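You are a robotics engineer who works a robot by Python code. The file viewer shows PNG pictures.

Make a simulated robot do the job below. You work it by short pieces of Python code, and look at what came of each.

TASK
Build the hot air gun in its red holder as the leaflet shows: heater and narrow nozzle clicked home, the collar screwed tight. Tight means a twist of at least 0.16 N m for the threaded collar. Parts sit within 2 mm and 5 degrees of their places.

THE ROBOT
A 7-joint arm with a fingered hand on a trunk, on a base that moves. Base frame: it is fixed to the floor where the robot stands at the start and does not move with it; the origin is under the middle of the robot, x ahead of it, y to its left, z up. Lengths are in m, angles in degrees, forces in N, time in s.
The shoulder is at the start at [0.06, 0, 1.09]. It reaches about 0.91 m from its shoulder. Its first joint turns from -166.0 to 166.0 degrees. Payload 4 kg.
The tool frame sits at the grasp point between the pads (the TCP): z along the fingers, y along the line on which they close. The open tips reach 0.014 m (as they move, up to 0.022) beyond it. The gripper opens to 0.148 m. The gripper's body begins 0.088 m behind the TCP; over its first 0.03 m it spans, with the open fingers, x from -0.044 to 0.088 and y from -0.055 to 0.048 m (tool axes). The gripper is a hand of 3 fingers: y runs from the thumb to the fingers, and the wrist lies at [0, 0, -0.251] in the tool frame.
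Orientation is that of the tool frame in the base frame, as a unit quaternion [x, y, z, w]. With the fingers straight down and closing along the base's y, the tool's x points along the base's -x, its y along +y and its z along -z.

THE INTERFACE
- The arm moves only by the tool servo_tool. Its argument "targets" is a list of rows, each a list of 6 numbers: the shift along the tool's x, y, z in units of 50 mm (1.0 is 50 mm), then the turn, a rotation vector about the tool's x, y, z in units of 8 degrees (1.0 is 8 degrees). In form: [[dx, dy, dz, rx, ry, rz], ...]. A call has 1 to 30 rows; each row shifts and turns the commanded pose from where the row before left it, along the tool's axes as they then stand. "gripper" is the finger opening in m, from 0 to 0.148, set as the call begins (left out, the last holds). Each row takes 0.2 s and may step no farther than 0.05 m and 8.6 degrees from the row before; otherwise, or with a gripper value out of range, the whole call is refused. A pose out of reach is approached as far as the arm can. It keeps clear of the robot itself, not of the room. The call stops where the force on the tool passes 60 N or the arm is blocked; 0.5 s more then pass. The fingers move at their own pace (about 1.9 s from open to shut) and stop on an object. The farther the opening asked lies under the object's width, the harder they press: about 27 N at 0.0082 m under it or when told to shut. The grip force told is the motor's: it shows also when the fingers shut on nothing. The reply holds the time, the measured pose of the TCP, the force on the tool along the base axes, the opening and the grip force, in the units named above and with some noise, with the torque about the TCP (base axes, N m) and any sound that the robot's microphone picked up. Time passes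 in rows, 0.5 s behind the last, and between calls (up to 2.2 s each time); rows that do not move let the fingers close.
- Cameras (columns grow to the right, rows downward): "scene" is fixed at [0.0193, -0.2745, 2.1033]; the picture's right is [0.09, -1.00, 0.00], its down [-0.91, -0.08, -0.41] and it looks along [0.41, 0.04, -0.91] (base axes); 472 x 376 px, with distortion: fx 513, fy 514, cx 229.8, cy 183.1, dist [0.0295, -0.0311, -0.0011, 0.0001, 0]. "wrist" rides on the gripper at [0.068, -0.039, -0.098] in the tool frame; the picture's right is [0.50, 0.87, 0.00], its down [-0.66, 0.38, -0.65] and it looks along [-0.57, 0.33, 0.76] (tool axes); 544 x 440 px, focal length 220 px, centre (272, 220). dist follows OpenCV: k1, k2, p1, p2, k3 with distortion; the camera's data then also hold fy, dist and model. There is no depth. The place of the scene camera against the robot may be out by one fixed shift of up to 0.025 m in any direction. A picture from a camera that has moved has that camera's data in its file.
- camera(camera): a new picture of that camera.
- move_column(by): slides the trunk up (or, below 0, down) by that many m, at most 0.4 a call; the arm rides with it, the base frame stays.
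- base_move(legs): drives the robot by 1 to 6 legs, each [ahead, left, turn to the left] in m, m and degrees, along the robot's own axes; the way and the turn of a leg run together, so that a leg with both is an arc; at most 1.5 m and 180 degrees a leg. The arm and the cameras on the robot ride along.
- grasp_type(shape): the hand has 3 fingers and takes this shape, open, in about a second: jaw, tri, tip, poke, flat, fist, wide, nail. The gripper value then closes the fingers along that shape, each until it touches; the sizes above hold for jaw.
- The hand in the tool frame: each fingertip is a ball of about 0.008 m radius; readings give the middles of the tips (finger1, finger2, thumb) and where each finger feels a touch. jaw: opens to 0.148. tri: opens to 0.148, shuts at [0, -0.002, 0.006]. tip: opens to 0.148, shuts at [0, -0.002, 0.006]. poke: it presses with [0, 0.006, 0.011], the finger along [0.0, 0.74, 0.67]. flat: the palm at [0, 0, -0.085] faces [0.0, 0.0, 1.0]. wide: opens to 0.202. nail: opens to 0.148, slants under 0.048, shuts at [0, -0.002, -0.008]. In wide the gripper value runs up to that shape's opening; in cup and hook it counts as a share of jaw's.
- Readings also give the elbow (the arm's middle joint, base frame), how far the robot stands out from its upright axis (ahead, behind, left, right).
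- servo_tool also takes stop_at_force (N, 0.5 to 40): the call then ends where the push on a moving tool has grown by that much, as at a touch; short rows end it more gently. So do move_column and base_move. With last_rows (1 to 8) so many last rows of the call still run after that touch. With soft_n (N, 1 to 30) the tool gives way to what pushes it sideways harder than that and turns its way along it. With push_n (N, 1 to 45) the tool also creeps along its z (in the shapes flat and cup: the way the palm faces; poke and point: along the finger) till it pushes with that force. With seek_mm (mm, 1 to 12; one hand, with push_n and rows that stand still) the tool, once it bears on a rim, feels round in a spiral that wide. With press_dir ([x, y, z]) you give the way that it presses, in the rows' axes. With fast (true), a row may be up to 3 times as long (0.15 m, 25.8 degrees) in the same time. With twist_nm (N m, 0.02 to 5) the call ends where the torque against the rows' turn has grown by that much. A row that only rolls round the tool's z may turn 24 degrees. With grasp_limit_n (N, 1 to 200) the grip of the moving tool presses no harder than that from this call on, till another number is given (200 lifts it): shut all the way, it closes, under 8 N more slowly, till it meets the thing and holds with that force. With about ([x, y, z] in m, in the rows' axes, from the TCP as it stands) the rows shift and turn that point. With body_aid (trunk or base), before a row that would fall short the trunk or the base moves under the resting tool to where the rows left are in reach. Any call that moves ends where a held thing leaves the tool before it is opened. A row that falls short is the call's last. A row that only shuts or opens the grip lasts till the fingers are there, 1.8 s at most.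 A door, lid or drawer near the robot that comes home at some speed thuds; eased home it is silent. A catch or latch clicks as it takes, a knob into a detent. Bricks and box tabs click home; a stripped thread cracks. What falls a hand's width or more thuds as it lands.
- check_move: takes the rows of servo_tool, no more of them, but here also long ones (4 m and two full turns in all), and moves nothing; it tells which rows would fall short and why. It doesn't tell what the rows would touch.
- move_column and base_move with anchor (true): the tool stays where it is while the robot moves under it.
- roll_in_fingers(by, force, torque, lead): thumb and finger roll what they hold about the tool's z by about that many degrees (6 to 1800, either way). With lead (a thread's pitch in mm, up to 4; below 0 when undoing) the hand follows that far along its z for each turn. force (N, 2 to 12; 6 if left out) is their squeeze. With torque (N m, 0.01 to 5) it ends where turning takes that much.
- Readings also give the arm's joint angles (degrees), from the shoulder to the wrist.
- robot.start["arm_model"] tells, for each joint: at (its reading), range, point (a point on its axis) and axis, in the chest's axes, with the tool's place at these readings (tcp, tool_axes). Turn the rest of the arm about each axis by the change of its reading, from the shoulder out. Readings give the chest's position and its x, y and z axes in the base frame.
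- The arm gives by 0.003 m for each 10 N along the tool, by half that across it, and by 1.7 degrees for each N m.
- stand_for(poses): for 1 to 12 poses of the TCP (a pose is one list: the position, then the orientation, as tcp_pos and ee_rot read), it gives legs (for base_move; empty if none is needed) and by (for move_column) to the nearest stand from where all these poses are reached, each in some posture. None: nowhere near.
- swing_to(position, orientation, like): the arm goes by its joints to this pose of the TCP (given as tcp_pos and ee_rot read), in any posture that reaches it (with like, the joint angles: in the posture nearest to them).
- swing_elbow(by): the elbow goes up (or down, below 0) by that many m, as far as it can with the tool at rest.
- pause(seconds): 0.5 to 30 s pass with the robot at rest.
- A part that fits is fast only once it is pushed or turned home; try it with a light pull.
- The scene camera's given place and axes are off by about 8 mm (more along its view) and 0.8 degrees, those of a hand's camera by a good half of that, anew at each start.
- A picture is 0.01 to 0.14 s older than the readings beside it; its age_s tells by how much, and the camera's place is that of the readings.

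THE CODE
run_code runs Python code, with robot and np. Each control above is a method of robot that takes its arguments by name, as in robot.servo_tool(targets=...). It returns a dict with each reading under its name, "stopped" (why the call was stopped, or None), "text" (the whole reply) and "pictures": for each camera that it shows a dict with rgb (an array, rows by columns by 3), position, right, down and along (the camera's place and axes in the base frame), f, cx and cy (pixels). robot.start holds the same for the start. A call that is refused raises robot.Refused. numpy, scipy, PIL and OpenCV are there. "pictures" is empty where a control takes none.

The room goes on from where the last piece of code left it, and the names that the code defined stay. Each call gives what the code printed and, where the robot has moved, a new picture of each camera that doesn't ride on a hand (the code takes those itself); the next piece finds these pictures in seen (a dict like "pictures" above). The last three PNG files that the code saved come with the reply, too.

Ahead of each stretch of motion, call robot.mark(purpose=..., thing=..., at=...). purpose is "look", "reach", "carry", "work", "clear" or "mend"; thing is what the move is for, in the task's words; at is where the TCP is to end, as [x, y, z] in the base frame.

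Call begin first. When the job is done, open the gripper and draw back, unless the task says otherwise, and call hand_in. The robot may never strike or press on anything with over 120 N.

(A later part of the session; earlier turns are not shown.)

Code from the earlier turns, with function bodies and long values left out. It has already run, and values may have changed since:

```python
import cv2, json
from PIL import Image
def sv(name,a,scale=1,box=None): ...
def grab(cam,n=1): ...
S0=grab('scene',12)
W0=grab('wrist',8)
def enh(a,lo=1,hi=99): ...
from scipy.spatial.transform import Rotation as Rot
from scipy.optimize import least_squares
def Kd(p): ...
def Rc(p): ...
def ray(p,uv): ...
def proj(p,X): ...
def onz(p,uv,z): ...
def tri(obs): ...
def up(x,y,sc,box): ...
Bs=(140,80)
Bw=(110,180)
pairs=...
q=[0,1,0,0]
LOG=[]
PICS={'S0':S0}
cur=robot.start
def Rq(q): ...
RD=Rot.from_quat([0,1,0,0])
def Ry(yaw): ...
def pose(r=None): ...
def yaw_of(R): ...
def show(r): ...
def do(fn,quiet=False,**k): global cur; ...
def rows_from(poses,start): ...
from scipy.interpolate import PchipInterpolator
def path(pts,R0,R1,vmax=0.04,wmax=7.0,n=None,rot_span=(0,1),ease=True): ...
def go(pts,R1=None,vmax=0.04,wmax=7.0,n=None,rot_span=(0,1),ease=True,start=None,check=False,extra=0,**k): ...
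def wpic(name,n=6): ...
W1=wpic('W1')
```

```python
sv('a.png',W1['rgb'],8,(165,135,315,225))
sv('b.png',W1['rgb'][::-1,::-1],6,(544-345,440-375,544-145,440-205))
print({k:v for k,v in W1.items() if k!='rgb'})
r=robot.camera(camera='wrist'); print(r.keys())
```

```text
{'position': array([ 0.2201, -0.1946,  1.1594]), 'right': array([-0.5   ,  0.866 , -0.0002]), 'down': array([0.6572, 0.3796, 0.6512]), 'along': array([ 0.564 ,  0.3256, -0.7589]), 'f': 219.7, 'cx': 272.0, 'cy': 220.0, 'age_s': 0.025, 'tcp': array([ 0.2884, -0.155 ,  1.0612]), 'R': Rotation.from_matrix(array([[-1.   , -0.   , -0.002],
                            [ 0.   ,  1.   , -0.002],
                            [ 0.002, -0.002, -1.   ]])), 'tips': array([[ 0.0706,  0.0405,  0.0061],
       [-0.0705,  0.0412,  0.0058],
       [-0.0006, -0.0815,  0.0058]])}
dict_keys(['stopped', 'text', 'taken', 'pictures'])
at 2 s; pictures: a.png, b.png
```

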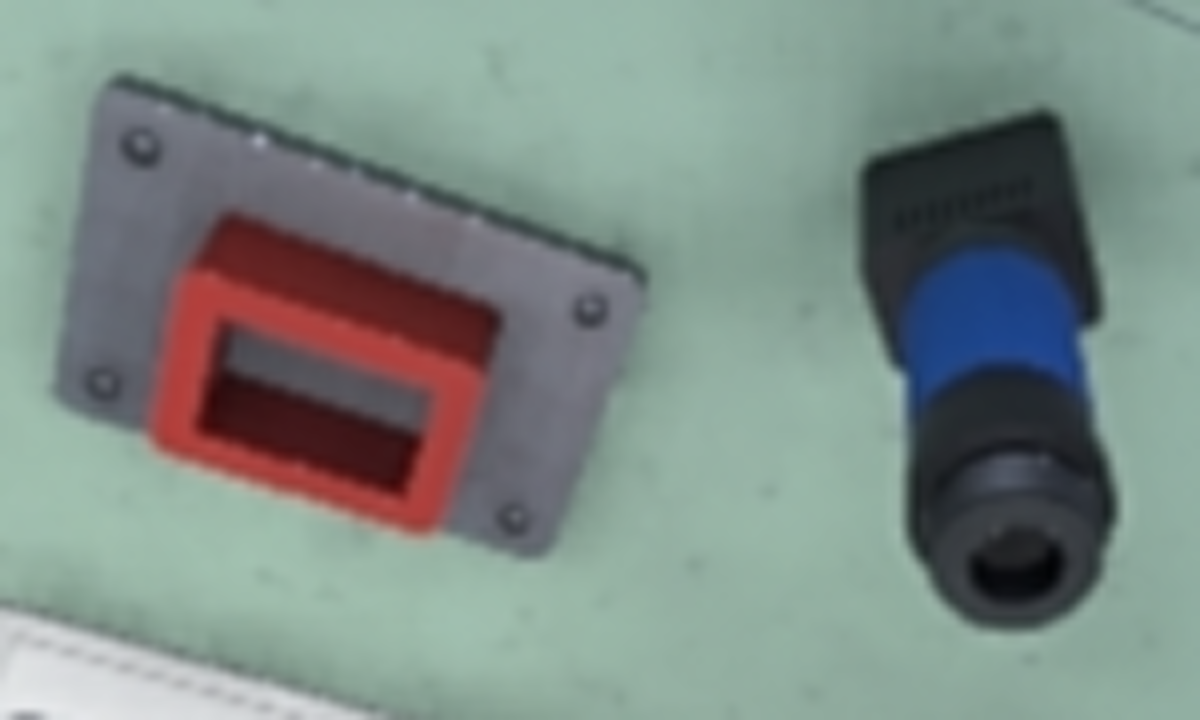

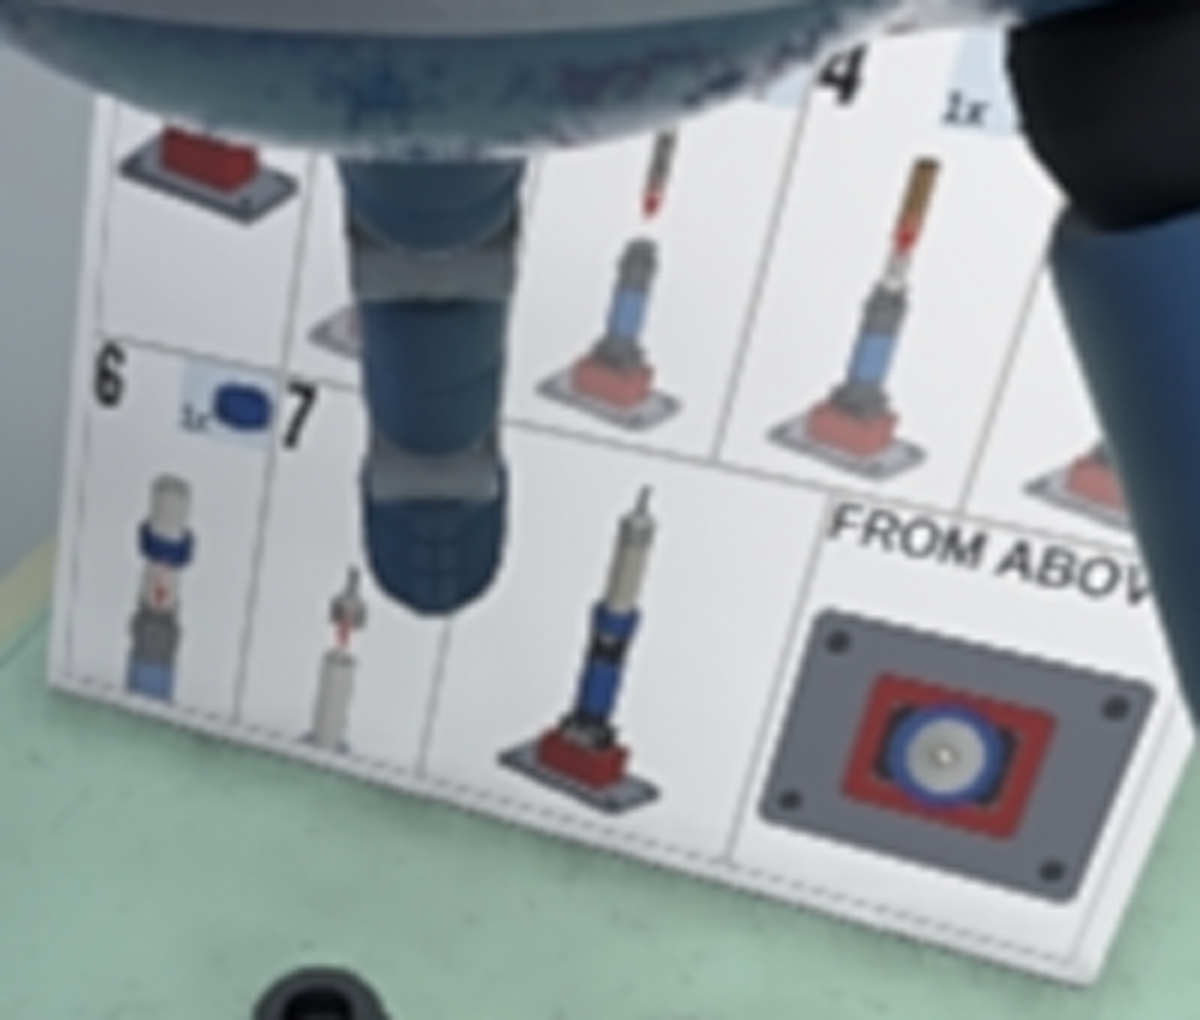

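```python
OBS={}
def add(name,pic,x,y,sc,box): OBS.setdefault(name,{})[pic]=up(x,y,sc,box)
for n,(x,y) in {'sFR':(141,147),'sFL':(590,309),'sBR':(103,383),'sBL':(514,517),'btop':(1016,562),'pFR':(222,319),'pFL':(433,391),'pBL':(405,497),'pBR':(197,432),'bFR':(861,163),'bFL':(1055,106)}.items(): add(n,'W1',x,y,8,(165,135))
for n,(x,y) in {'sFR':(183,155),'sFL':(567,273),'sBR':(115,333),'sBL':(478,432),'btop':(985,622),'pFR':(255,315),'pFL':(437,368),'pBL':(402,443),'pBR':(222,395),'bFR':(813,163),'bFL':(992,119)}.items(): add(n,'W0',x,y,10,(210,200))
for n,(x,y) in {'sFR':(905,367),'sFL':(523,384),'sBR':(894,138),'sBL':(517,155),'btop':(186,463),'pFR':(802,281),'pFL':(618,290),'pBL':(613,173),'pBR':(799,166),'bFR':(357,600),'bFL':(225,715)}.items(): add(n,'S0',x,y,10,(145,205))
for n,o in OBS.items():
    print(n,tri([(PICS[k],o[k]) for k in ('W0','W1')]),tri([(PICS[k],o[k]) for k in ('S0','W1')]))
```

```text
sFR (array([ 0.4267, -0.2472,  0.8114]), [0.00022873785947250672, 0.00022873785947247644]) (array([ 0.4506, -0.252 ,  0.7719]), [0.0012337683356159876, 0.0012337683356159316])
sFL (array([ 0.4133, -0.1515,  0.8132]), [8.247638127787727e-05, 8.24763812778886e-05]) (array([ 0.4389, -0.1468,  0.7673]), [0.0010989298184508145, 0.0010989298184507679])
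sBR (array([ 0.4863, -0.2397,  0.8137]), [0.001080988135721564, 0.001080988135721497]) (array([ 0.5155, -0.2433,  0.7745]), [0.0009061280788530216, 0.0009061280788531923])
sBL (array([ 0.4728, -0.1446,  0.8145]), [0.0004742313079356338, 0.00047423130793536344]) (array([ 0.5021, -0.1389,  0.7739]), [0.00044746411989150933, 0.0004474641198915978])
btop (array([ 0.3483, -0.0926,  0.9417]), [0.0001445241086099396, 0.00014452410860999113]) (array([ 0.3636, -0.0829,  0.9184]), [0.0018259530796204397, 0.0018259530796205649])
pFR (array([ 0.4388, -0.2191,  0.8396]), [0.0007838642750011147, 0.0007838642750011471]) (array([ 0.4629, -0.2218,  0.8028]), [0.0003900327607273376, 0.00039003276072736186])
pFL (array([ 0.4311, -0.1757,  0.8424]), [0.0004385679612811735, 0.00043856796128109726]) (array([ 0.4551, -0.1735,  0.8056]), [0.00023078465802278762, 0.00023078465802272552])
pBL (array([ 0.4599, -0.1711,  0.8413]), [0.00017540525850108152, 0.0001754052585010995]) (array([ 0.4888, -0.1684,  0.8025]), [0.0002487237981682384, 0.00024872379816818585])
pBR (array([ 0.4674, -0.2155,  0.84  ]), [0.00039034291350575163, 0.0003903429135056675]) (array([ 0.4949, -0.218 ,  0.8036]), [0.0004046616640707178, 0.00040466166407072143])
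bFR (array([ 0.3562, -0.1161,  0.809 ]), [0.00039490595431145454, 0.00039490595431146826]) (array([ 0.3734, -0.1088,  0.7686]), [0.0026979503594118668, 0.0026979503594118603])
bFL (array([ 0.3257, -0.0868,  0.8074]), [0.0003565701479938633, 0.0003565701479938605]) (array([ 0.3339, -0.0822,  0.7891]), [0.0025987936022720914, 0.002598793602272107])
at 2 s; pictures: none, as the robot has not moved
```

```python
go([[0.355,-0.088,0.985]],Ry(15))
W2=wpic('W2')
sv('a.png',W2['rgb'],2.5)
```

```text
stopped: None
clock: 3.0 | tcp_pos: [0.3554, -0.0868, 0.9841] | ee_rot: [-0.132, 0.991, -0.002, -0.001] | wrist_force: [0.6, -1.0, -0.6] | moment: [-0.01, -0.03, 0.01] | opening: 0.1476 | finger_force: 0.0 | fingertips: [[0.0706, 0.0405, 0.0061], [-0.0705, 0.0412, 0.0058], [-0.0006, -0.0815, 0.0058]] | joint angles: [-28.2, 1.8, -45.0, 130.9, 1.6, 47.8, -122.9] | joints allow a turn about the tool's z of: [360.0, -50.0] | robot x, y, heading: [0.0016, 0.0004, -0.1]
rotvec vs down [-0.2299  0.115  15.1741]
rows 4 err mm [ 0.4  1.2 -0.9]
at 3 s; pictures: scene, a.png
```

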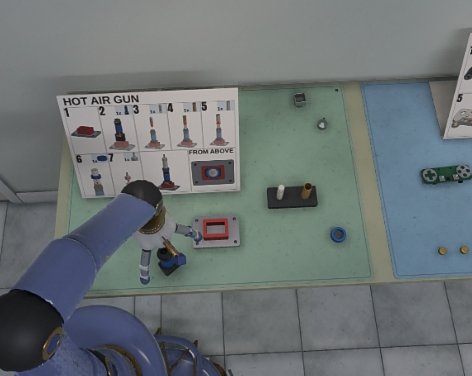

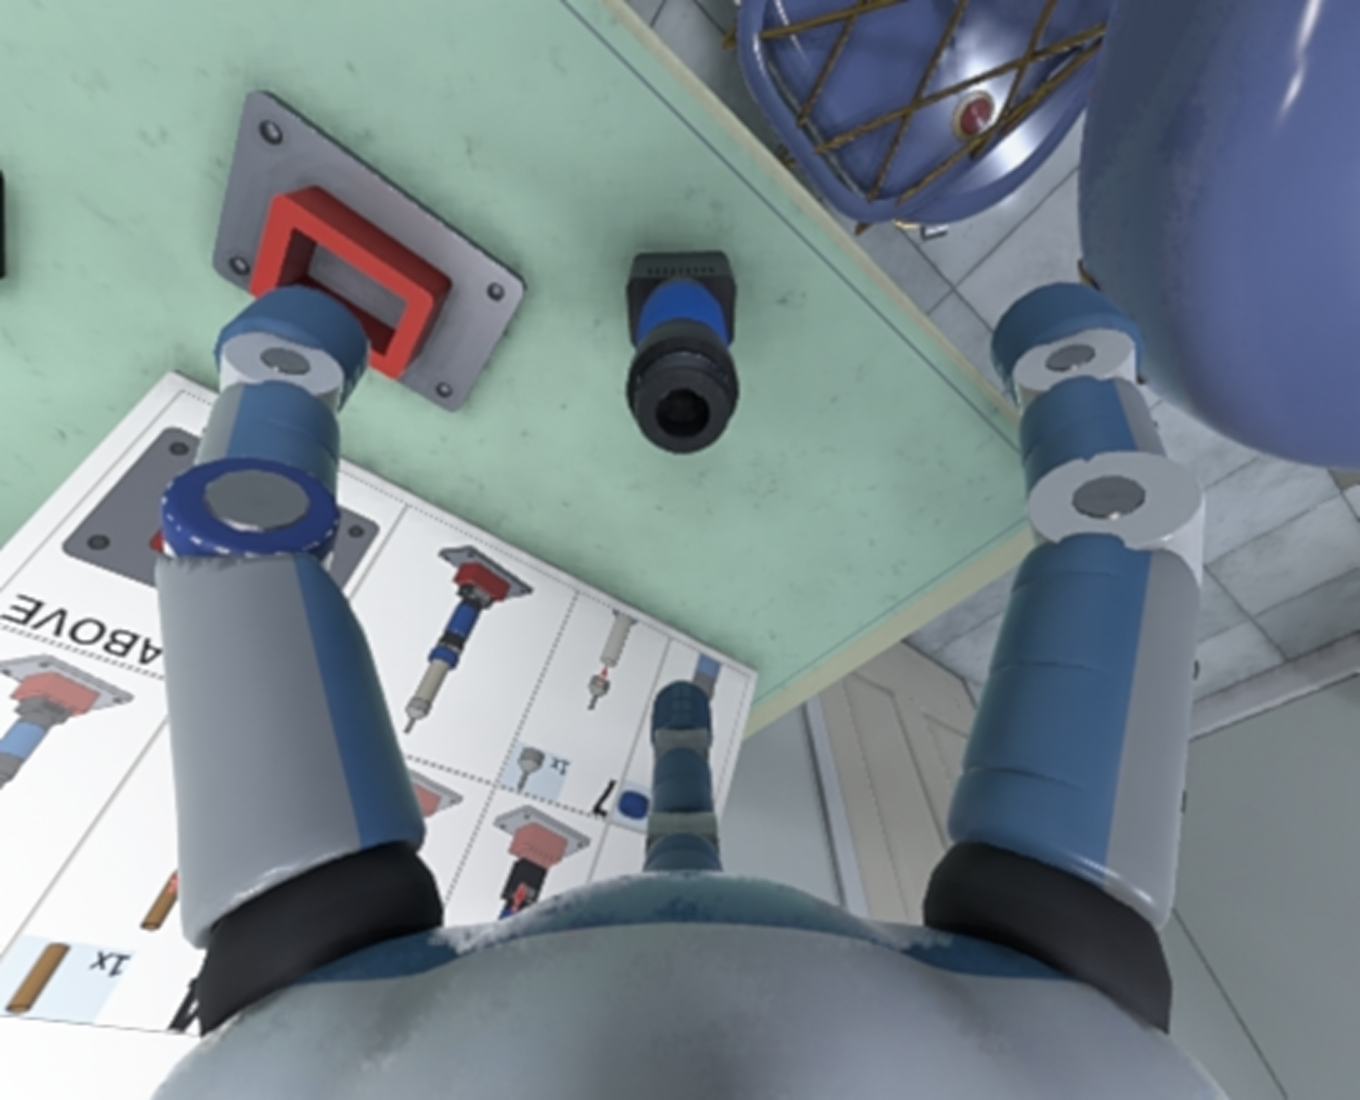

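```python
sv('a.png',W2['rgb'],8,(80,30,220,170))
sv('b.png',np.clip((W2['rgb']/255.)**0.6*255,0,255).astype(np.uint8),10,(232,90,312,190))
print({k:v for k,v in W2.items() if k!='rgb'})
for w in (W0,W1,W2):
    Rt=w['R']; print(Rt.inv().apply(w['position']-w['tcp']), (Rt.inv().as_matrix()@Rc(w)).T.ravel())
```

```text
{'position': array([ 0.2996, -0.1417,  1.0848]), 'right': array([-0.7079,  0.7063, -0.0007]), 'down': array([0.5347, 0.5366, 0.6528]), 'along': array([ 0.4615,  0.4618, -0.7575]), 'f': 219.7, 'cx': 272.0, 'cy': 220.0, 'age_s': 0.02, 'tcp': array([ 0.3554, -0.0868,  0.9841]), 'R': Rotation.from_matrix(array([[-0.9651, -0.2618, -0.0015],
                            [-0.2617,  0.9651, -0.0042],
                            [ 0.0025, -0.0037, -1.    ]])), 'tips': array([[ 0.0706,  0.0405,  0.0061],
       [-0.0705,  0.0412,  0.0058],
       [-0.0006, -0.0815,  0.0058]])}
[ 0.0686 -0.0395 -0.1   ] [ 0.4998  0.8661 -0.0002 -0.6548  0.3776 -0.6547 -0.567   0.3274  0.7559]
[ 0.0685 -0.0398 -0.098 ] [ 0.5     0.866  -0.0005 -0.6559  0.3783 -0.6533 -0.5655  0.3271  0.7571]
[ 0.0685 -0.0388 -0.1004] [ 0.4983  0.867  -0.0013 -0.6549  0.3755 -0.6558 -0.5682  0.3277  0.7549]
at 3 s; pictures: a.png, b.png
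```

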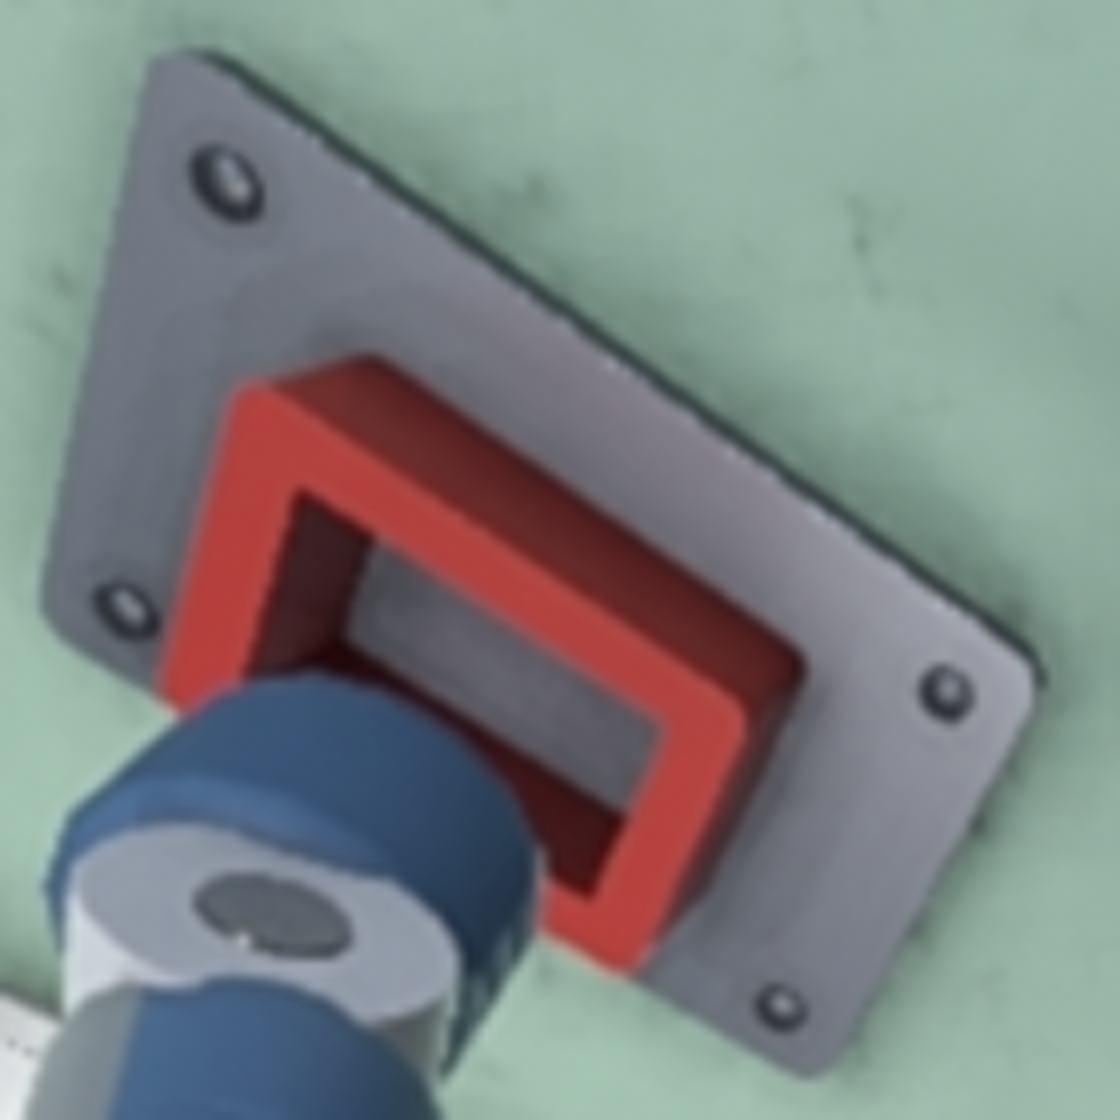

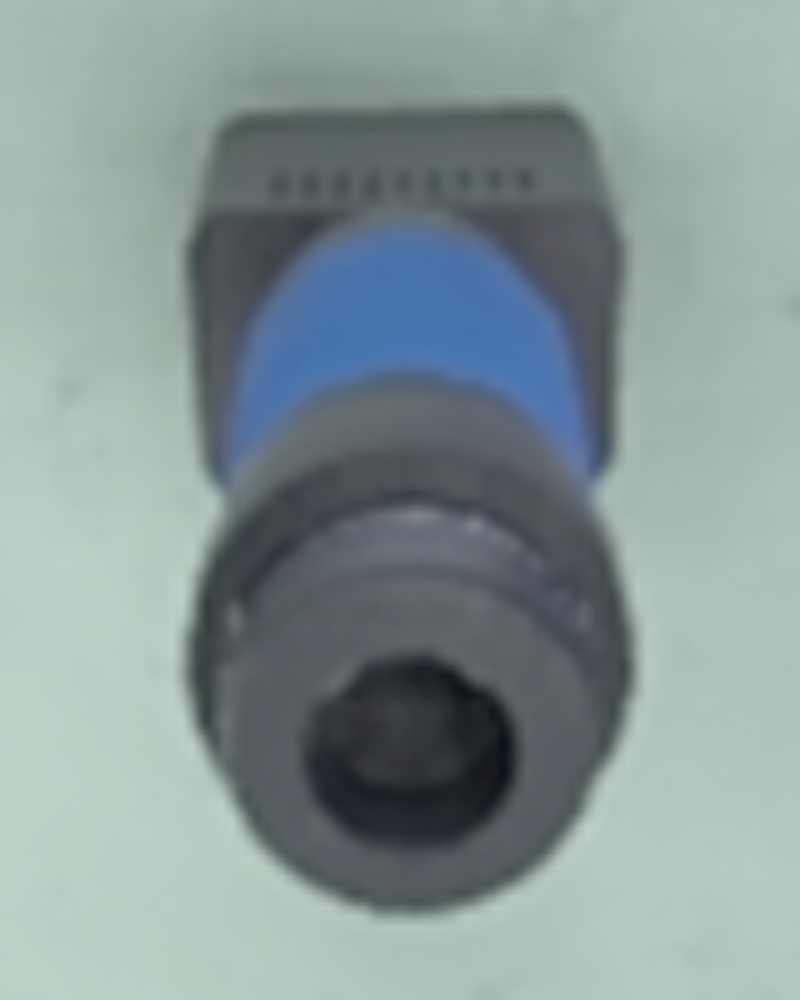

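```python
for i in range(3):
    p=robot.camera(camera='wrist')['pictures']['wrist']; print(p['position'],p['right'],p['down'],p['along'])
for n,(x,y) in {'sFR':(227,183),'sFL':(946,693),'sBR':(126,610),'sBL':(781,1008),'pFR':(298,487),'pFL':(665,720),'pBL':(592,902)}.items(): add(n,'W2',x,y,8,(80,30))
add('btop','W2',411,750,10,(232,90))
for k in ('bFR','bFL'): OBS.pop(k,None)
def corr(p,c):
    q=dict(p); R=Rc(p); U,_,Vt=np.linalg.svd(R); R=U@Vt
    R2=R@Rot.from_rotvec(c[3:6]).as_matrix()
    q['position']=p['position']+R@c[:3]; q['right'],q['down'],q['along']=R2.T; return q
def BA(OBS,extra=None,verbose=True,sig=0.3):
    names=[n for n in OBS if len(OBS[n])>=2]
    X0=np.array([tri([(PICS[k],uv) for k,uv in OBS[n].items()])[0] for n in names])
    pk=sorted({k for n in names for k in OBS[n]})
    idx={k:[i for i,n in enumerate(names) if k in OBS[n]] for k in pk}
    uv={k:np.array([OBS[names[i]][k] for i in idx[k]]) for k in pk}
    def res(x,parts=False):
        cw,cs,X=x[:6],x[6:12],x[12:].reshape(-1,3); r={}
        for k in pk:
            r[k]=(proj(corr(PICS[k],cs if k[0]=='S' else cw),X[idx[k]])-uv[k]).ravel()/sig
        if parts: return r
        pr=np.r_[cw[:3]/0.004,cw[3:]/np.radians(.5),cs[:3]/0.015,cs[3:]/np.radians(.8)]
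        e=extra(cw,dict(zip(names,X))) if extra else []
        return np.r_[np.concatenate(list(r.values())),pr,e]
    s=least_squares(res,np.r_[np.zeros(12),X0.ravel()],loss='soft_l1',f_scale=2,x_scale=1e-3)
    x=s.x; C=np.linalg.inv(s.jac.T@s.jac); sd=np.sqrt(np.diag(C))
    if verbose:
        print('cw mm',x[:3]*1e3,sd[:3]*1e3,'deg',np.degrees(x[3:6]),np.degrees(sd[3:6]))
        print('cs mm',x[6:9]*1e3,'deg',np.degrees(x[9:12]))
        print({k:round(float(np.sqrt(np.mean(v**2))*sig),2) for k,v in res(x,True).items()})
    return x[:6],x[6:12],dict(zip(names,x[12:].reshape(-1,3))),dict(zip(names,sd[12:].reshape(-1,3)))
cw,cs,X,SD=BA(OBS)
for n in X: print(n,X[n],SD[n]*1e3)
sv('a.png',W2['rgb'],6,(70,100,170,230))
sv('b.png',W2['rgb'],6,(380,100,490,230))
sv('c.png',W2['rgb'],10,(240,260,305,360))
```

```text
[ 0.2996 -0.1417  1.0848] [-0.7079  0.7063 -0.0007] [0.5347 0.5366 0.6528] [ 0.4615  0.4618 -0.7575]
[ 0.2996 -0.1417  1.0848] [-0.7079  0.7063 -0.0007] [0.5347 0.5366 0.6528] [ 0.4615  0.4618 -0.7575]
[ 0.2996 -0.1417  1.0848] [-0.7079  0.7063 -0.0007] [0.5347 0.5366 0.6528] [ 0.4615  0.4618 -0.7575]
cw mm [ 6.3632  0.4527 -2.2709] [1.763  2.9776 3.41  ] deg [ 0.3689  0.0188 -0.0072] [0.1332 0.2234 0.305 ]
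cs mm [-4.7285  7.3427 44.7848] deg [-0.5905 -0.1772  0.295 ]
{'S0': 0.17, 'W0': 0.15, 'W1': 0.2, 'W2': 0.11}
sFR [ 0.4208 -0.2434  0.8114] [1.6053 1.9933 4.4426]
sFL [ 0.4088 -0.147   0.8107] [1.6893 1.7787 4.6456]
sBR [ 0.4818 -0.2357  0.8116] [1.8567 2.009  4.5825]
sBL [ 0.4702 -0.1393  0.8101] [2.0715 1.7928 4.8052]
btop [ 0.3457 -0.0859  0.9382] [1.7899 1.5817 4.445 ]
pFR [ 0.4326 -0.2154  0.8399] [1.6784 1.8854 4.4786]
pFL [ 0.4265 -0.1708  0.8396] [1.7655 1.7808 4.5838]
pBL [ 0.4575 -0.1664  0.8375] [1.9202 1.7831 4.6281]
pBR [ 0.463  -0.2117  0.8381] [1.9173 1.8996 4.7551]
at 3 s; pictures: a.png, b.png, c.png
```

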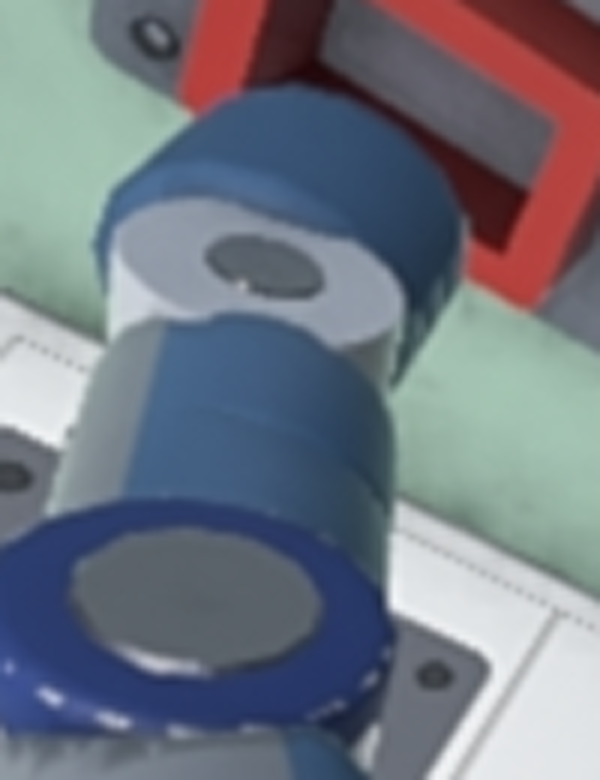

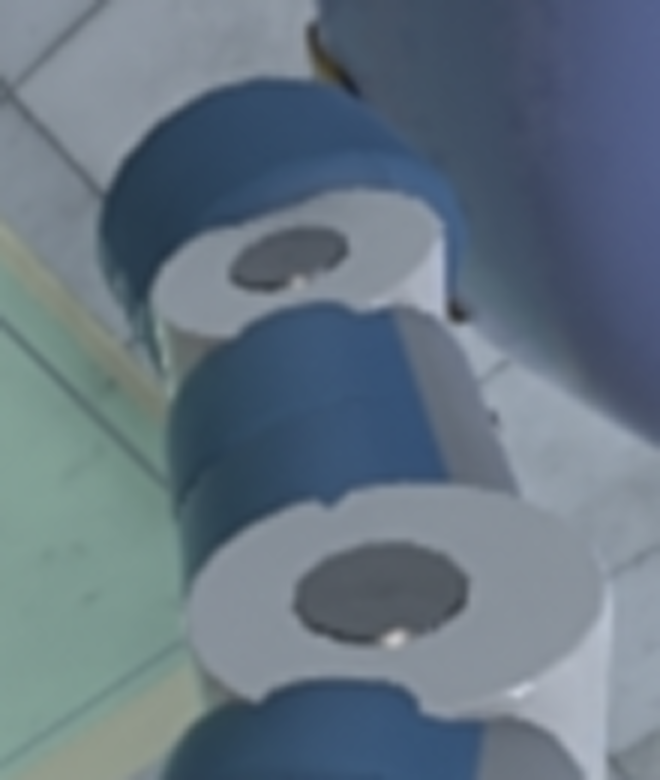

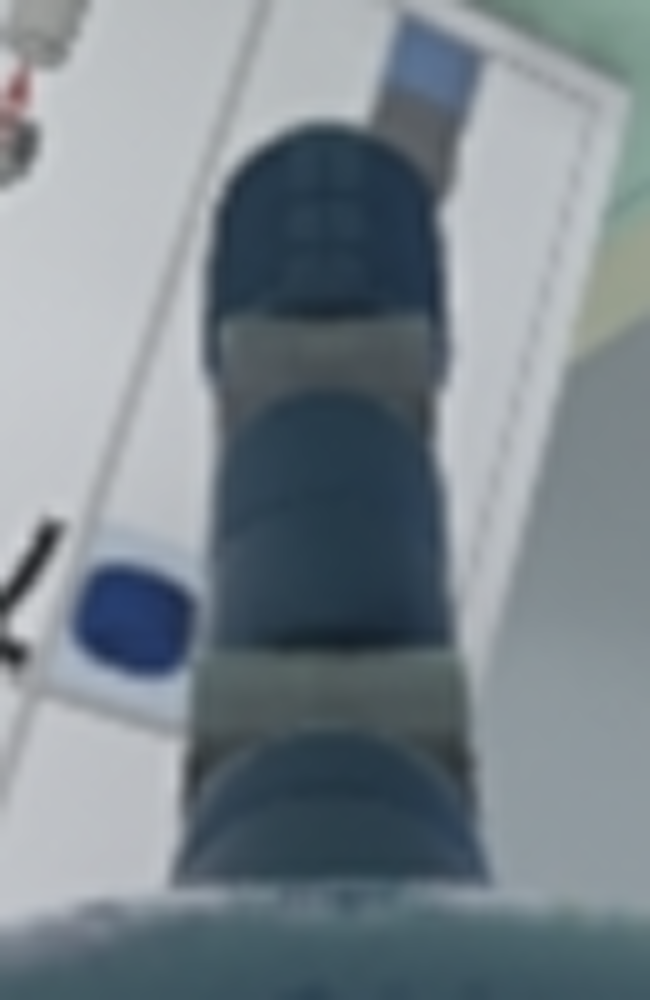

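```python
CAM_T=np.array([0.0685,-0.0395,-0.0990]); CAM_R=np.array([[0.5,0.866,0],[-0.655,0.378,-0.6545],[-0.567,0.3272,0.756]]).T
U,_,Vt=np.linalg.svd(CAM_R); CAM_R=U@Vt
TC={'position':CAM_T,'right':CAM_R[:,0],'down':CAM_R[:,1],'along':CAM_R[:,2],'f':219.7,'cx':272.,'cy':220.}
def sphere_sil(p,c,r,n=40):
    o=p['position']; d=c-o; D=np.linalg.norm(d); d/=D; a=np.cross(d,[0.3,0.2,1]); a/=np.linalg.norm(a); b=np.cross(d,a)
    t=np.linspace(0,2*np.pi,n); k=r*np.sqrt(1-(r/D)**2)
    return c-d*r*r/D+k*(np.outer(np.cos(t),a)+np.outer(np.sin(t),b))
def circ(c,r,n=60,R=None):
    t=np.linspace(0,2*np.pi,n); P=np.c_[r*np.cos(t),r*np.sin(t),0*t]
    if R is not None: P=R.apply(P)
    return P+np.array(c)
def over(name,p,curves,sc,box,gamma=1,rgb=None):
    a=(p['rgb'] if rgb is None else rgb)[box[1]:box[3],box[0]:box[2]]
    a=np.clip((a/255.)**gamma*255,0,255).astype(np.uint8)
    a=cv2.resize(a,None,fx=sc,fy=sc,interpolation=cv2.INTER_CUBIC)
    cols=[(255,255,0),(0,255,255),(255,0,255),(0,255,0),(255,128,0)]
    for i,c in enumerate(curves):
        uv=(proj(p,c)-np.array(box[:2])+.5)*sc-.5
        if len(uv)==1: cv2.drawMarker(a,tuple(int(v) for v in uv[0]),cols[i%5],cv2.MARKER_CROSS,10,1)
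        else: cv2.polylines(a,[(uv*16).astype(np.int32)],False,cols[i%5],1,cv2.LINE_AA,4)
    if name: Image.fromarray(a).save(name)
    return a
cs_=[sphere_sil(TC,t.copy(),0.008) for t in W2['tips']]
A=[over(None,TC,cs_,8,b,0.7,W2['rgb']) for b in ((80,105,155,180),(390,105,465,180),(235,255,310,330))]
Image.fromarray(np.hstack(A)).save('a.png')
```

```text
at 3 s; pictures: a.png
```

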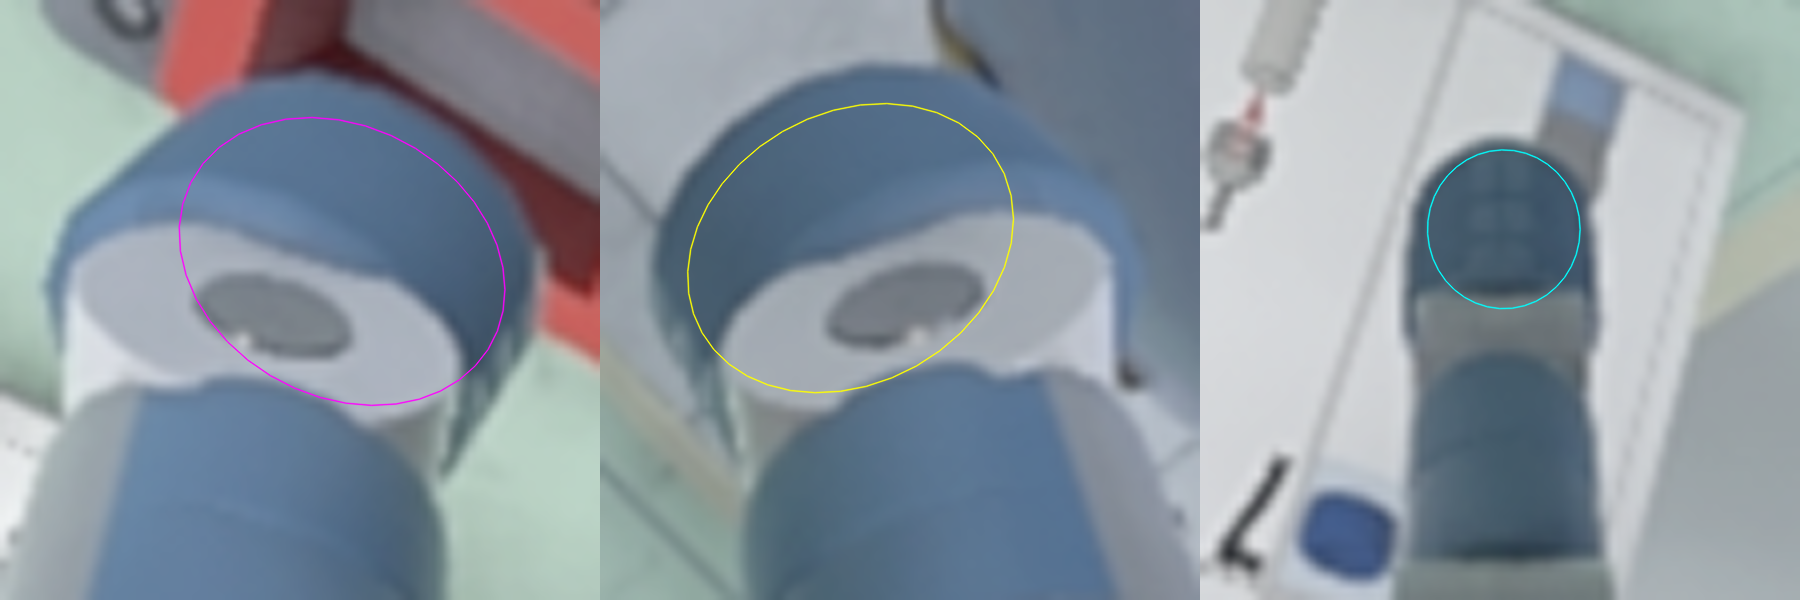

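```python
def finger_res(cw):
    p=corr(TC,cw); T=PICS['W2']['tips']
    d=proj(p,T)-proj(TC,T)
    obs=np.array([[-1.2,-1.7],[-0.3,-0.1],[1.0,-2.2]])
    return ((d-obs)/np.array([[1.,1.],[.4,.6],[1.,1.]])).ravel()
def BA(OBS,extra=None,verbose=True,sig=0.3,sp=0.0005,sr=0.08):
    names=[n for n in OBS if len(OBS[n])>=2]
    X0=np.array([tri([(PICS[k],uv) for k,uv in OBS[n].items()])[0] for n in names])
    pk=sorted({k for n in names for k in OBS[n]}); K=len(pk)
    idx={k:[i for i,n in enumerate(names) if k in OBS[n]] for k in pk}
    uv={k:np.array([OBS[names[i]][k] for i in idx[k]]) for k in pk}
    def res(x,parts=False):
        cw,cs,N,X=x[:6],x[6:12],x[12:12+6*K].reshape(-1,6),x[12+6*K:].reshape(-1,3); r={}
        for j,k in enumerate(pk):
            r[k]=(proj(corr(PICS[k],cs if k[0]=='S' else cw+N[j]),X[idx[k]])-uv[k]).ravel()/sig
        if parts: return r
        pr=np.r_[cw[:3]/0.004,cw[3:]/np.radians(.5),cs[:3]/0.02,cs[3:]/np.radians(.8),(N[:,:3]/sp).ravel(),(N[:,3:]/np.radians(sr)).ravel()]
        e=extra(cw,dict(zip(names,X))) if extra else []
        return np.r_[np.concatenate(list(r.values())),pr,e,finger_res(cw)]
    s=least_squares(res,np.r_[np.zeros(12+6*K),X0.ravel()],loss='soft_l1',f_scale=2,x_scale=1e-3)
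    x=s.x; C=np.linalg.inv(s.jac.T@s.jac); sd=np.sqrt(np.diag(C)); N=x[12:12+6*K].reshape(-1,6)
    if verbose:
        print('cost',s.cost,'cw mm',x[:3]*1e3,sd[:3]*1e3,'deg',np.degrees(x[3:6]),np.degrees(sd[3:6]))
        print('cs mm',x[6:9]*1e3,'deg',np.degrees(x[9:12]))
        print({k:round(float(np.sqrt(np.mean(v**2))*sig),2) for k,v in res(x,True).items()})
        for j,k in enumerate(pk): print(k,np.round(N[j,:3]*1e3,2),np.round(np.degrees(N[j,3:]),2))
    return x[:6],x[6:12],dict(zip(names,x[12+6*K:].reshape(-1,3))),dict(zip(names,sd[12+6*K:].reshape(-1,3)))
def flat(cw,X):
    e=[]
    for g in (['sFR','sFL','sBR','sBL'],['pFR','pFL','pBR','pBL']):
        z=np.array([X[n][2] for n in g]); e+=list((z-z.mean())/0.0002)
    return e
cw,cs,X,SD=BA(OBS,flat)
for n in X: print(n,X[n],SD[n]*1e3)
for l in LOG: print(l[2]['chest position'],l[2]['chest axes'])
```

```text
cost 14.134872247524717 cw mm [-0.246   1.4241 -0.3198] [0.6575 0.5162 0.4576] deg [ 0.2786  0.1364 -0.0235] [0.168  0.2119 0.1963]
cs mm [-2.6954  2.7035 45.0425] deg [-0.5485 -0.1089  0.186 ]
{'S0': 0.16, 'W0': 0.16, 'W1': 0.2, 'W2': 0.11}
S0 [-0.  0. -0.] [-0.  0.  0.]
W0 [-0.13 -0.13  0.08] [ 0.02 -0.02  0.01]
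W1 [ 0.3   0.36 -0.23] [-0.05  0.02 -0.  ]
W2 [-0.14 -0.24  0.11] [ 0.02 -0.   -0.  ]
sFR [ 0.428  -0.2468  0.8082] [1.4581 1.1158 1.8886]
sFL [ 0.4155 -0.1498  0.8082] [1.3215 0.99   1.8988]
sBR [ 0.4895 -0.239   0.8082] [1.8039 1.1748 1.897 ]
sBL [ 0.4769 -0.1421  0.8082] [1.6556 1.0679 1.9024]
btop [ 0.3521 -0.0886  0.936 ] [0.963  0.9429 1.8063]
pFR [ 0.4402 -0.2188  0.8363] [1.4492 1.0004 1.8053]
pFL [ 0.4338 -0.1738  0.8363] [1.3814 0.9219 1.8123]
pBL [ 0.4637 -0.1693  0.8363] [1.557  0.9535 1.8139]
pBR [ 0.4697 -0.2149  0.8363] [1.6677 1.0389 1.8148]
[0.0, 0.0001, 1.0901] [[1.0, 0.0, 0.0], [0.0, 1.0, 0.0], [0.0, 0.0, 1.0]]
[-0.0001, 0.0002, 1.0901] [[1.0, 0.0, 0.0001], [0.0, 1.0, -0.0001], [-0.0001, 0.0001, 1.0]]
at 3 s; pictures: none, as the robot has not moved
```

```python
def C(k): return corr(PICS[k],cs if k[0]=='S' else cw)
def rect(c,a,b,head,z):
    R=Rot.from_euler('z',head,degrees=True)
    return R.apply(np.array([[-a,-b,0],[a,-b,0],[a,b,0],[-a,b,0],[-a,-b,0]])/2)+np.array([c[0],c[1],z])
def auto_box(p,P,m=8):
    uv=proj(p,np.vstack(P)); lo=np.floor(uv.min(0)-m).astype(int); hi=np.ceil(uv.max(0)+m).astype(int)
    h,w=p['rgb'].shape[:2]
    return (max(lo[0],0),max(lo[1],0),min(hi[0],w),min(hi[1],h))
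def multi(name,ks,curves,H=900,gamma=.6,m=8):
    A=[]
    for k in ks:
        p=C(k) if isinstance(k,str) else k; b=auto_box(p,curves,m); sc=max(1,int(H/max(b[3]-b[1],(b[2]-b[0])*0.8)))
        a=over(None,p,curves,sc,b,gamma); A.append(np.pad(a,((0,max(0,H-a.shape[0])),(0,4),(0,0)))[:H]); print(k if isinstance(k,str) else '',b,sc)
    Image.fromarray(np.hstack(A)).save(name)
b=X['btop'][:2]
cur_=[rect(b,.0295,.0445,46,.80),rect(b,.0295,.0445,46,.84),circ([*b,.936],.0075),circ([*b,.936],.014),circ([*b,.922],.017),circ([*b,.895],.016),circ([*b,.85],.016)]
multi('a.png',['W0','W1','W2'],cur_)
```

```text
W0 (np.int64(282), np.int64(202), np.int64(324), np.int64(274)) 12
W1 (np.int64(263), np.int64(139), np.int64(313), np.int64(222)) 10
W2 (np.int64(242), np.int64(90), np.int64(303), np.int64(189)) 9
at 3 s; pictures: a.png
```

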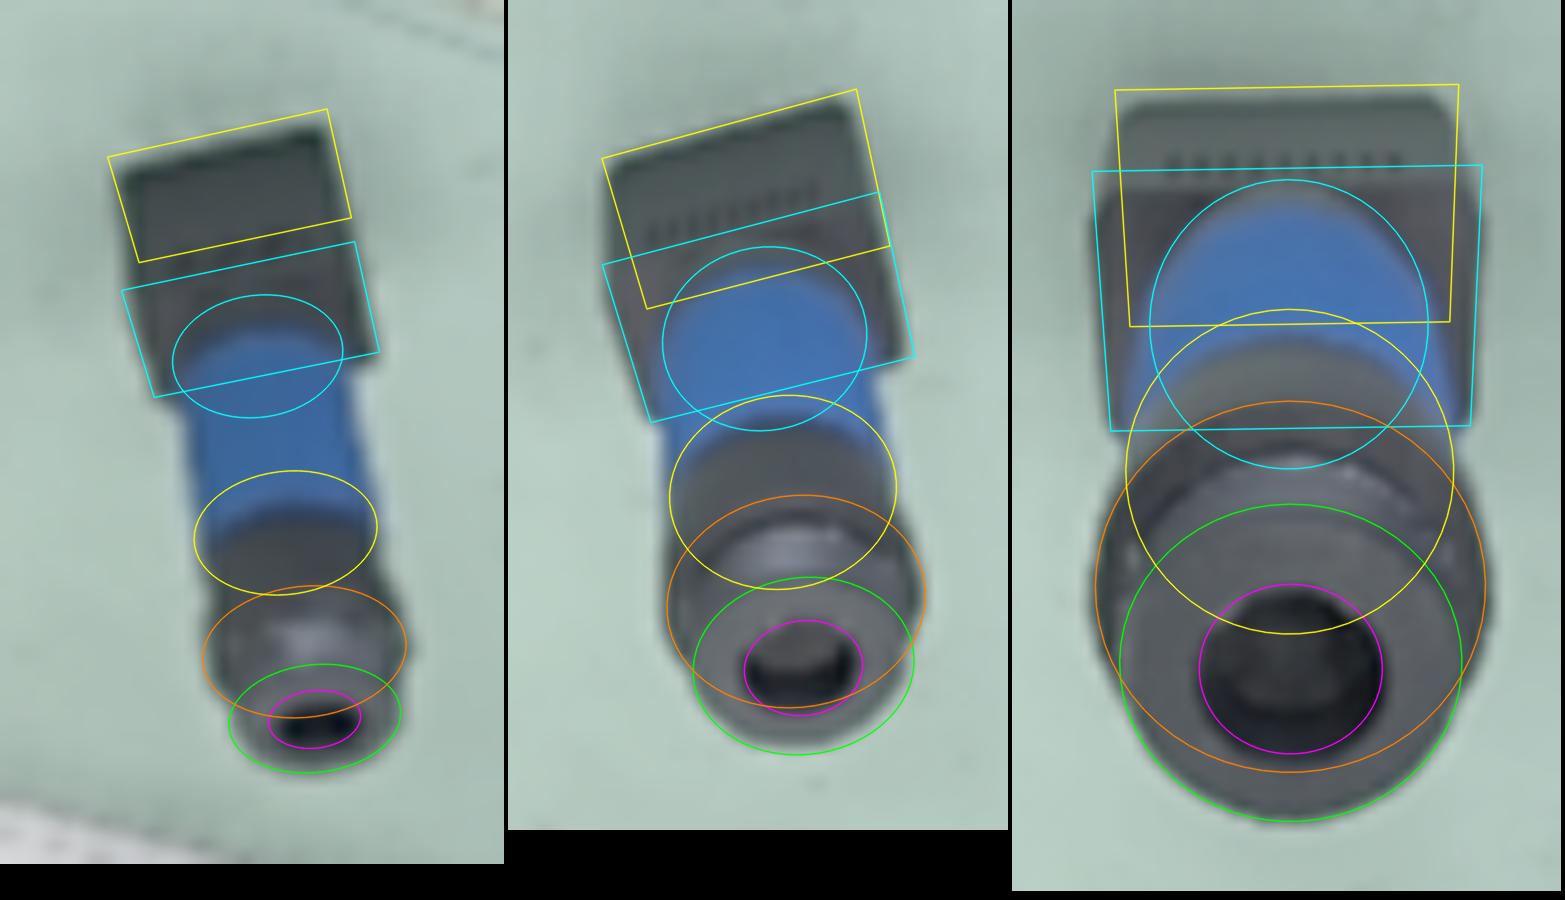

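```python
def cam_pose():
    p=robot.camera(camera='wrist')['pictures']['wrist']; R=Rc(p); U,_,Vt=np.linalg.svd(R); R=Rot.from_matrix(U@Vt@CAM_R.T)
    return np.array(p['position'])-R.apply(CAM_T),R
print(cam_pose()[0],yaw_of(cam_pose()[1]))
go([[0.352,-0.0886,0.96],[0.352,-0.0886,0.895]],Ry(15),vmax=0.025,gripper=0.055,start=cam_pose())
W3=wpic('W3'); print(cam_pose()[0],yaw_of(cam_pose()[1]))
cur_=[circ([*b,.936],.0075),circ([*b,.936],.014),circ([*b,.922],.017),circ([*b,.902],.016),circ([*b,.857],.016),rect(b,.0295,.0445,45.7,.844),rect(b,.0295,.0445,45.7,.804)]
over('a.png',C('W3'),cur_,3,(100,0,444,400),.7)
```

```text
[ 0.3554 -0.086   0.9856] [-0.1097  0.0765 15.0708]
stopped: None
clock: 4.5 | tcp_pos: [0.3527, -0.089, 0.8941] | ee_rot: [-0.13, 0.991, 0.0, 0.0] | wrist_force: [-0.5, -0.4, -0.2] | moment: [0.05, 0.0, -0.01] | opening: 0.074 | finger_force: 0.0 | fingertips: [[0.0347, 0.0206, 0.0058], [-0.0345, 0.0202, 0.0057], [0.0001, -0.0504, 0.0063]] | joint angles: [-18.1, 16.9, -38.2, 137.1, 20.5, 31.0, -141.6] | joints allow a turn about the tool's z of: [360.0, -110.0] | robot x, y, heading: [0.0016, 0.0004, -0.1]
rotvec vs down [ 0.      0.     14.9468]
rows 5 err mm [ 0.7 -0.4 -0.9]
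[ 0.3506 -0.0893  0.8938] [-0.0436 -0.2435 15.0715]
at 5 s; pictures: scene, a.png
```

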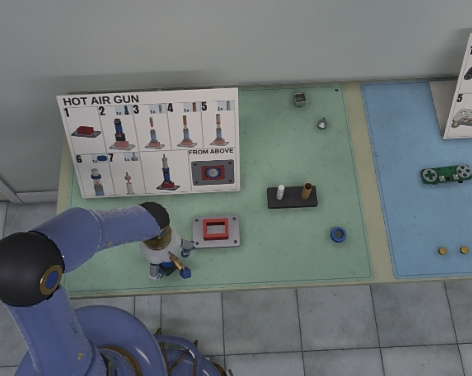

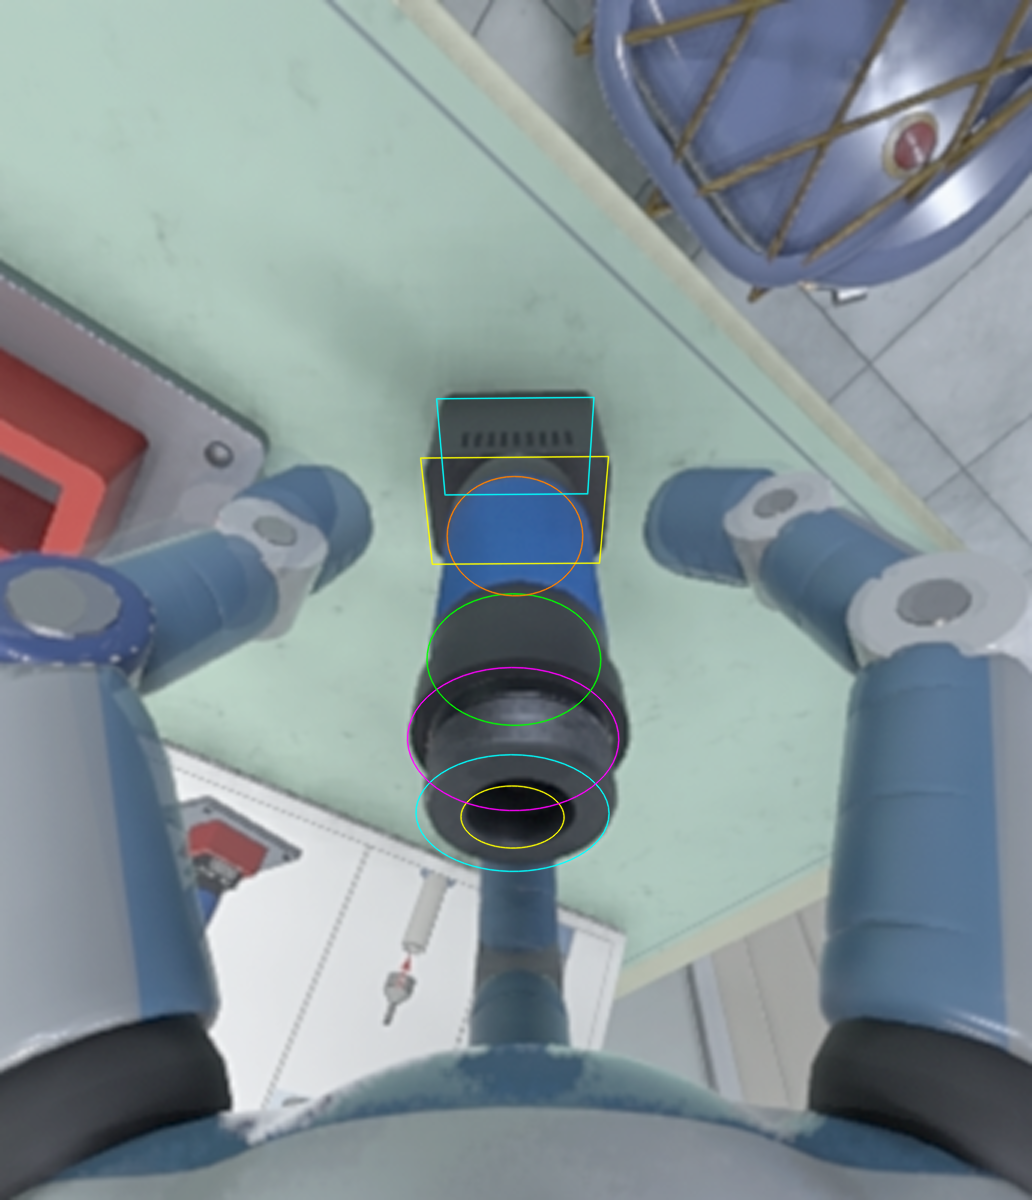

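```python
r=do('servo_tool',targets=[[0]*6]*2,gripper=0.0,grasp_limit_n=25)
W4=wpic('W4'); print(cam_pose()[0],yaw_of(cam_pose()[1]))
def tipc(T=None):
    T=np.array(cur['fingertips'] if T is None else T)[:,:2]
    s=np.linalg.solve(np.c_[2*T,np.ones(3)],(T**2).sum(1)); return s[:2],np.sqrt(s[2]+s[0]**2+s[1]**2)
print(tipc())
over('a.png',C('W4'),cur_,3,(100,0,444,400),.7)
```

```text
stopped: None
clock: 6.7 | tcp_pos: [0.3527, -0.089, 0.8939] | ee_rot: [-0.13, 0.991, 0.0, 0.001] | wrist_force: [-1.0, 0.1, 0.1] | mean force: [0.11, -0.02, -0.14] | moment: [0.01, 0.02, 0.01] | opening: 0.0322 | finger_force: 20.3 | fingertips: [[0.0188, 0.0124, 0.0048], [-0.0169, 0.0102, 0.0056], [0.0006, -0.0243, 0.0059]] | touch: [[0.0159, 0.0075, 0.0051], [-0.0144, 0.0067, 0.0043], [0.0015, -0.019, 0.0052]] | joint angles: [-18.1, 16.9, -38.2, 137.1, 20.6, 30.9, -141.7] | joints allow a turn about the tool's z of: [360.0, -110.0] | robot x, y, heading: [0.0016, 0.0004, -0.1]
rotvec vs down [ 0.     -0.115  14.9468]
[ 0.3506 -0.0893  0.8935] [-0.0358 -0.2348 15.0711]
(array([ 0.0018, -0.002 ]), np.float64(0.022312973267038256))
at 7 s; pictures: scene, a.png
```

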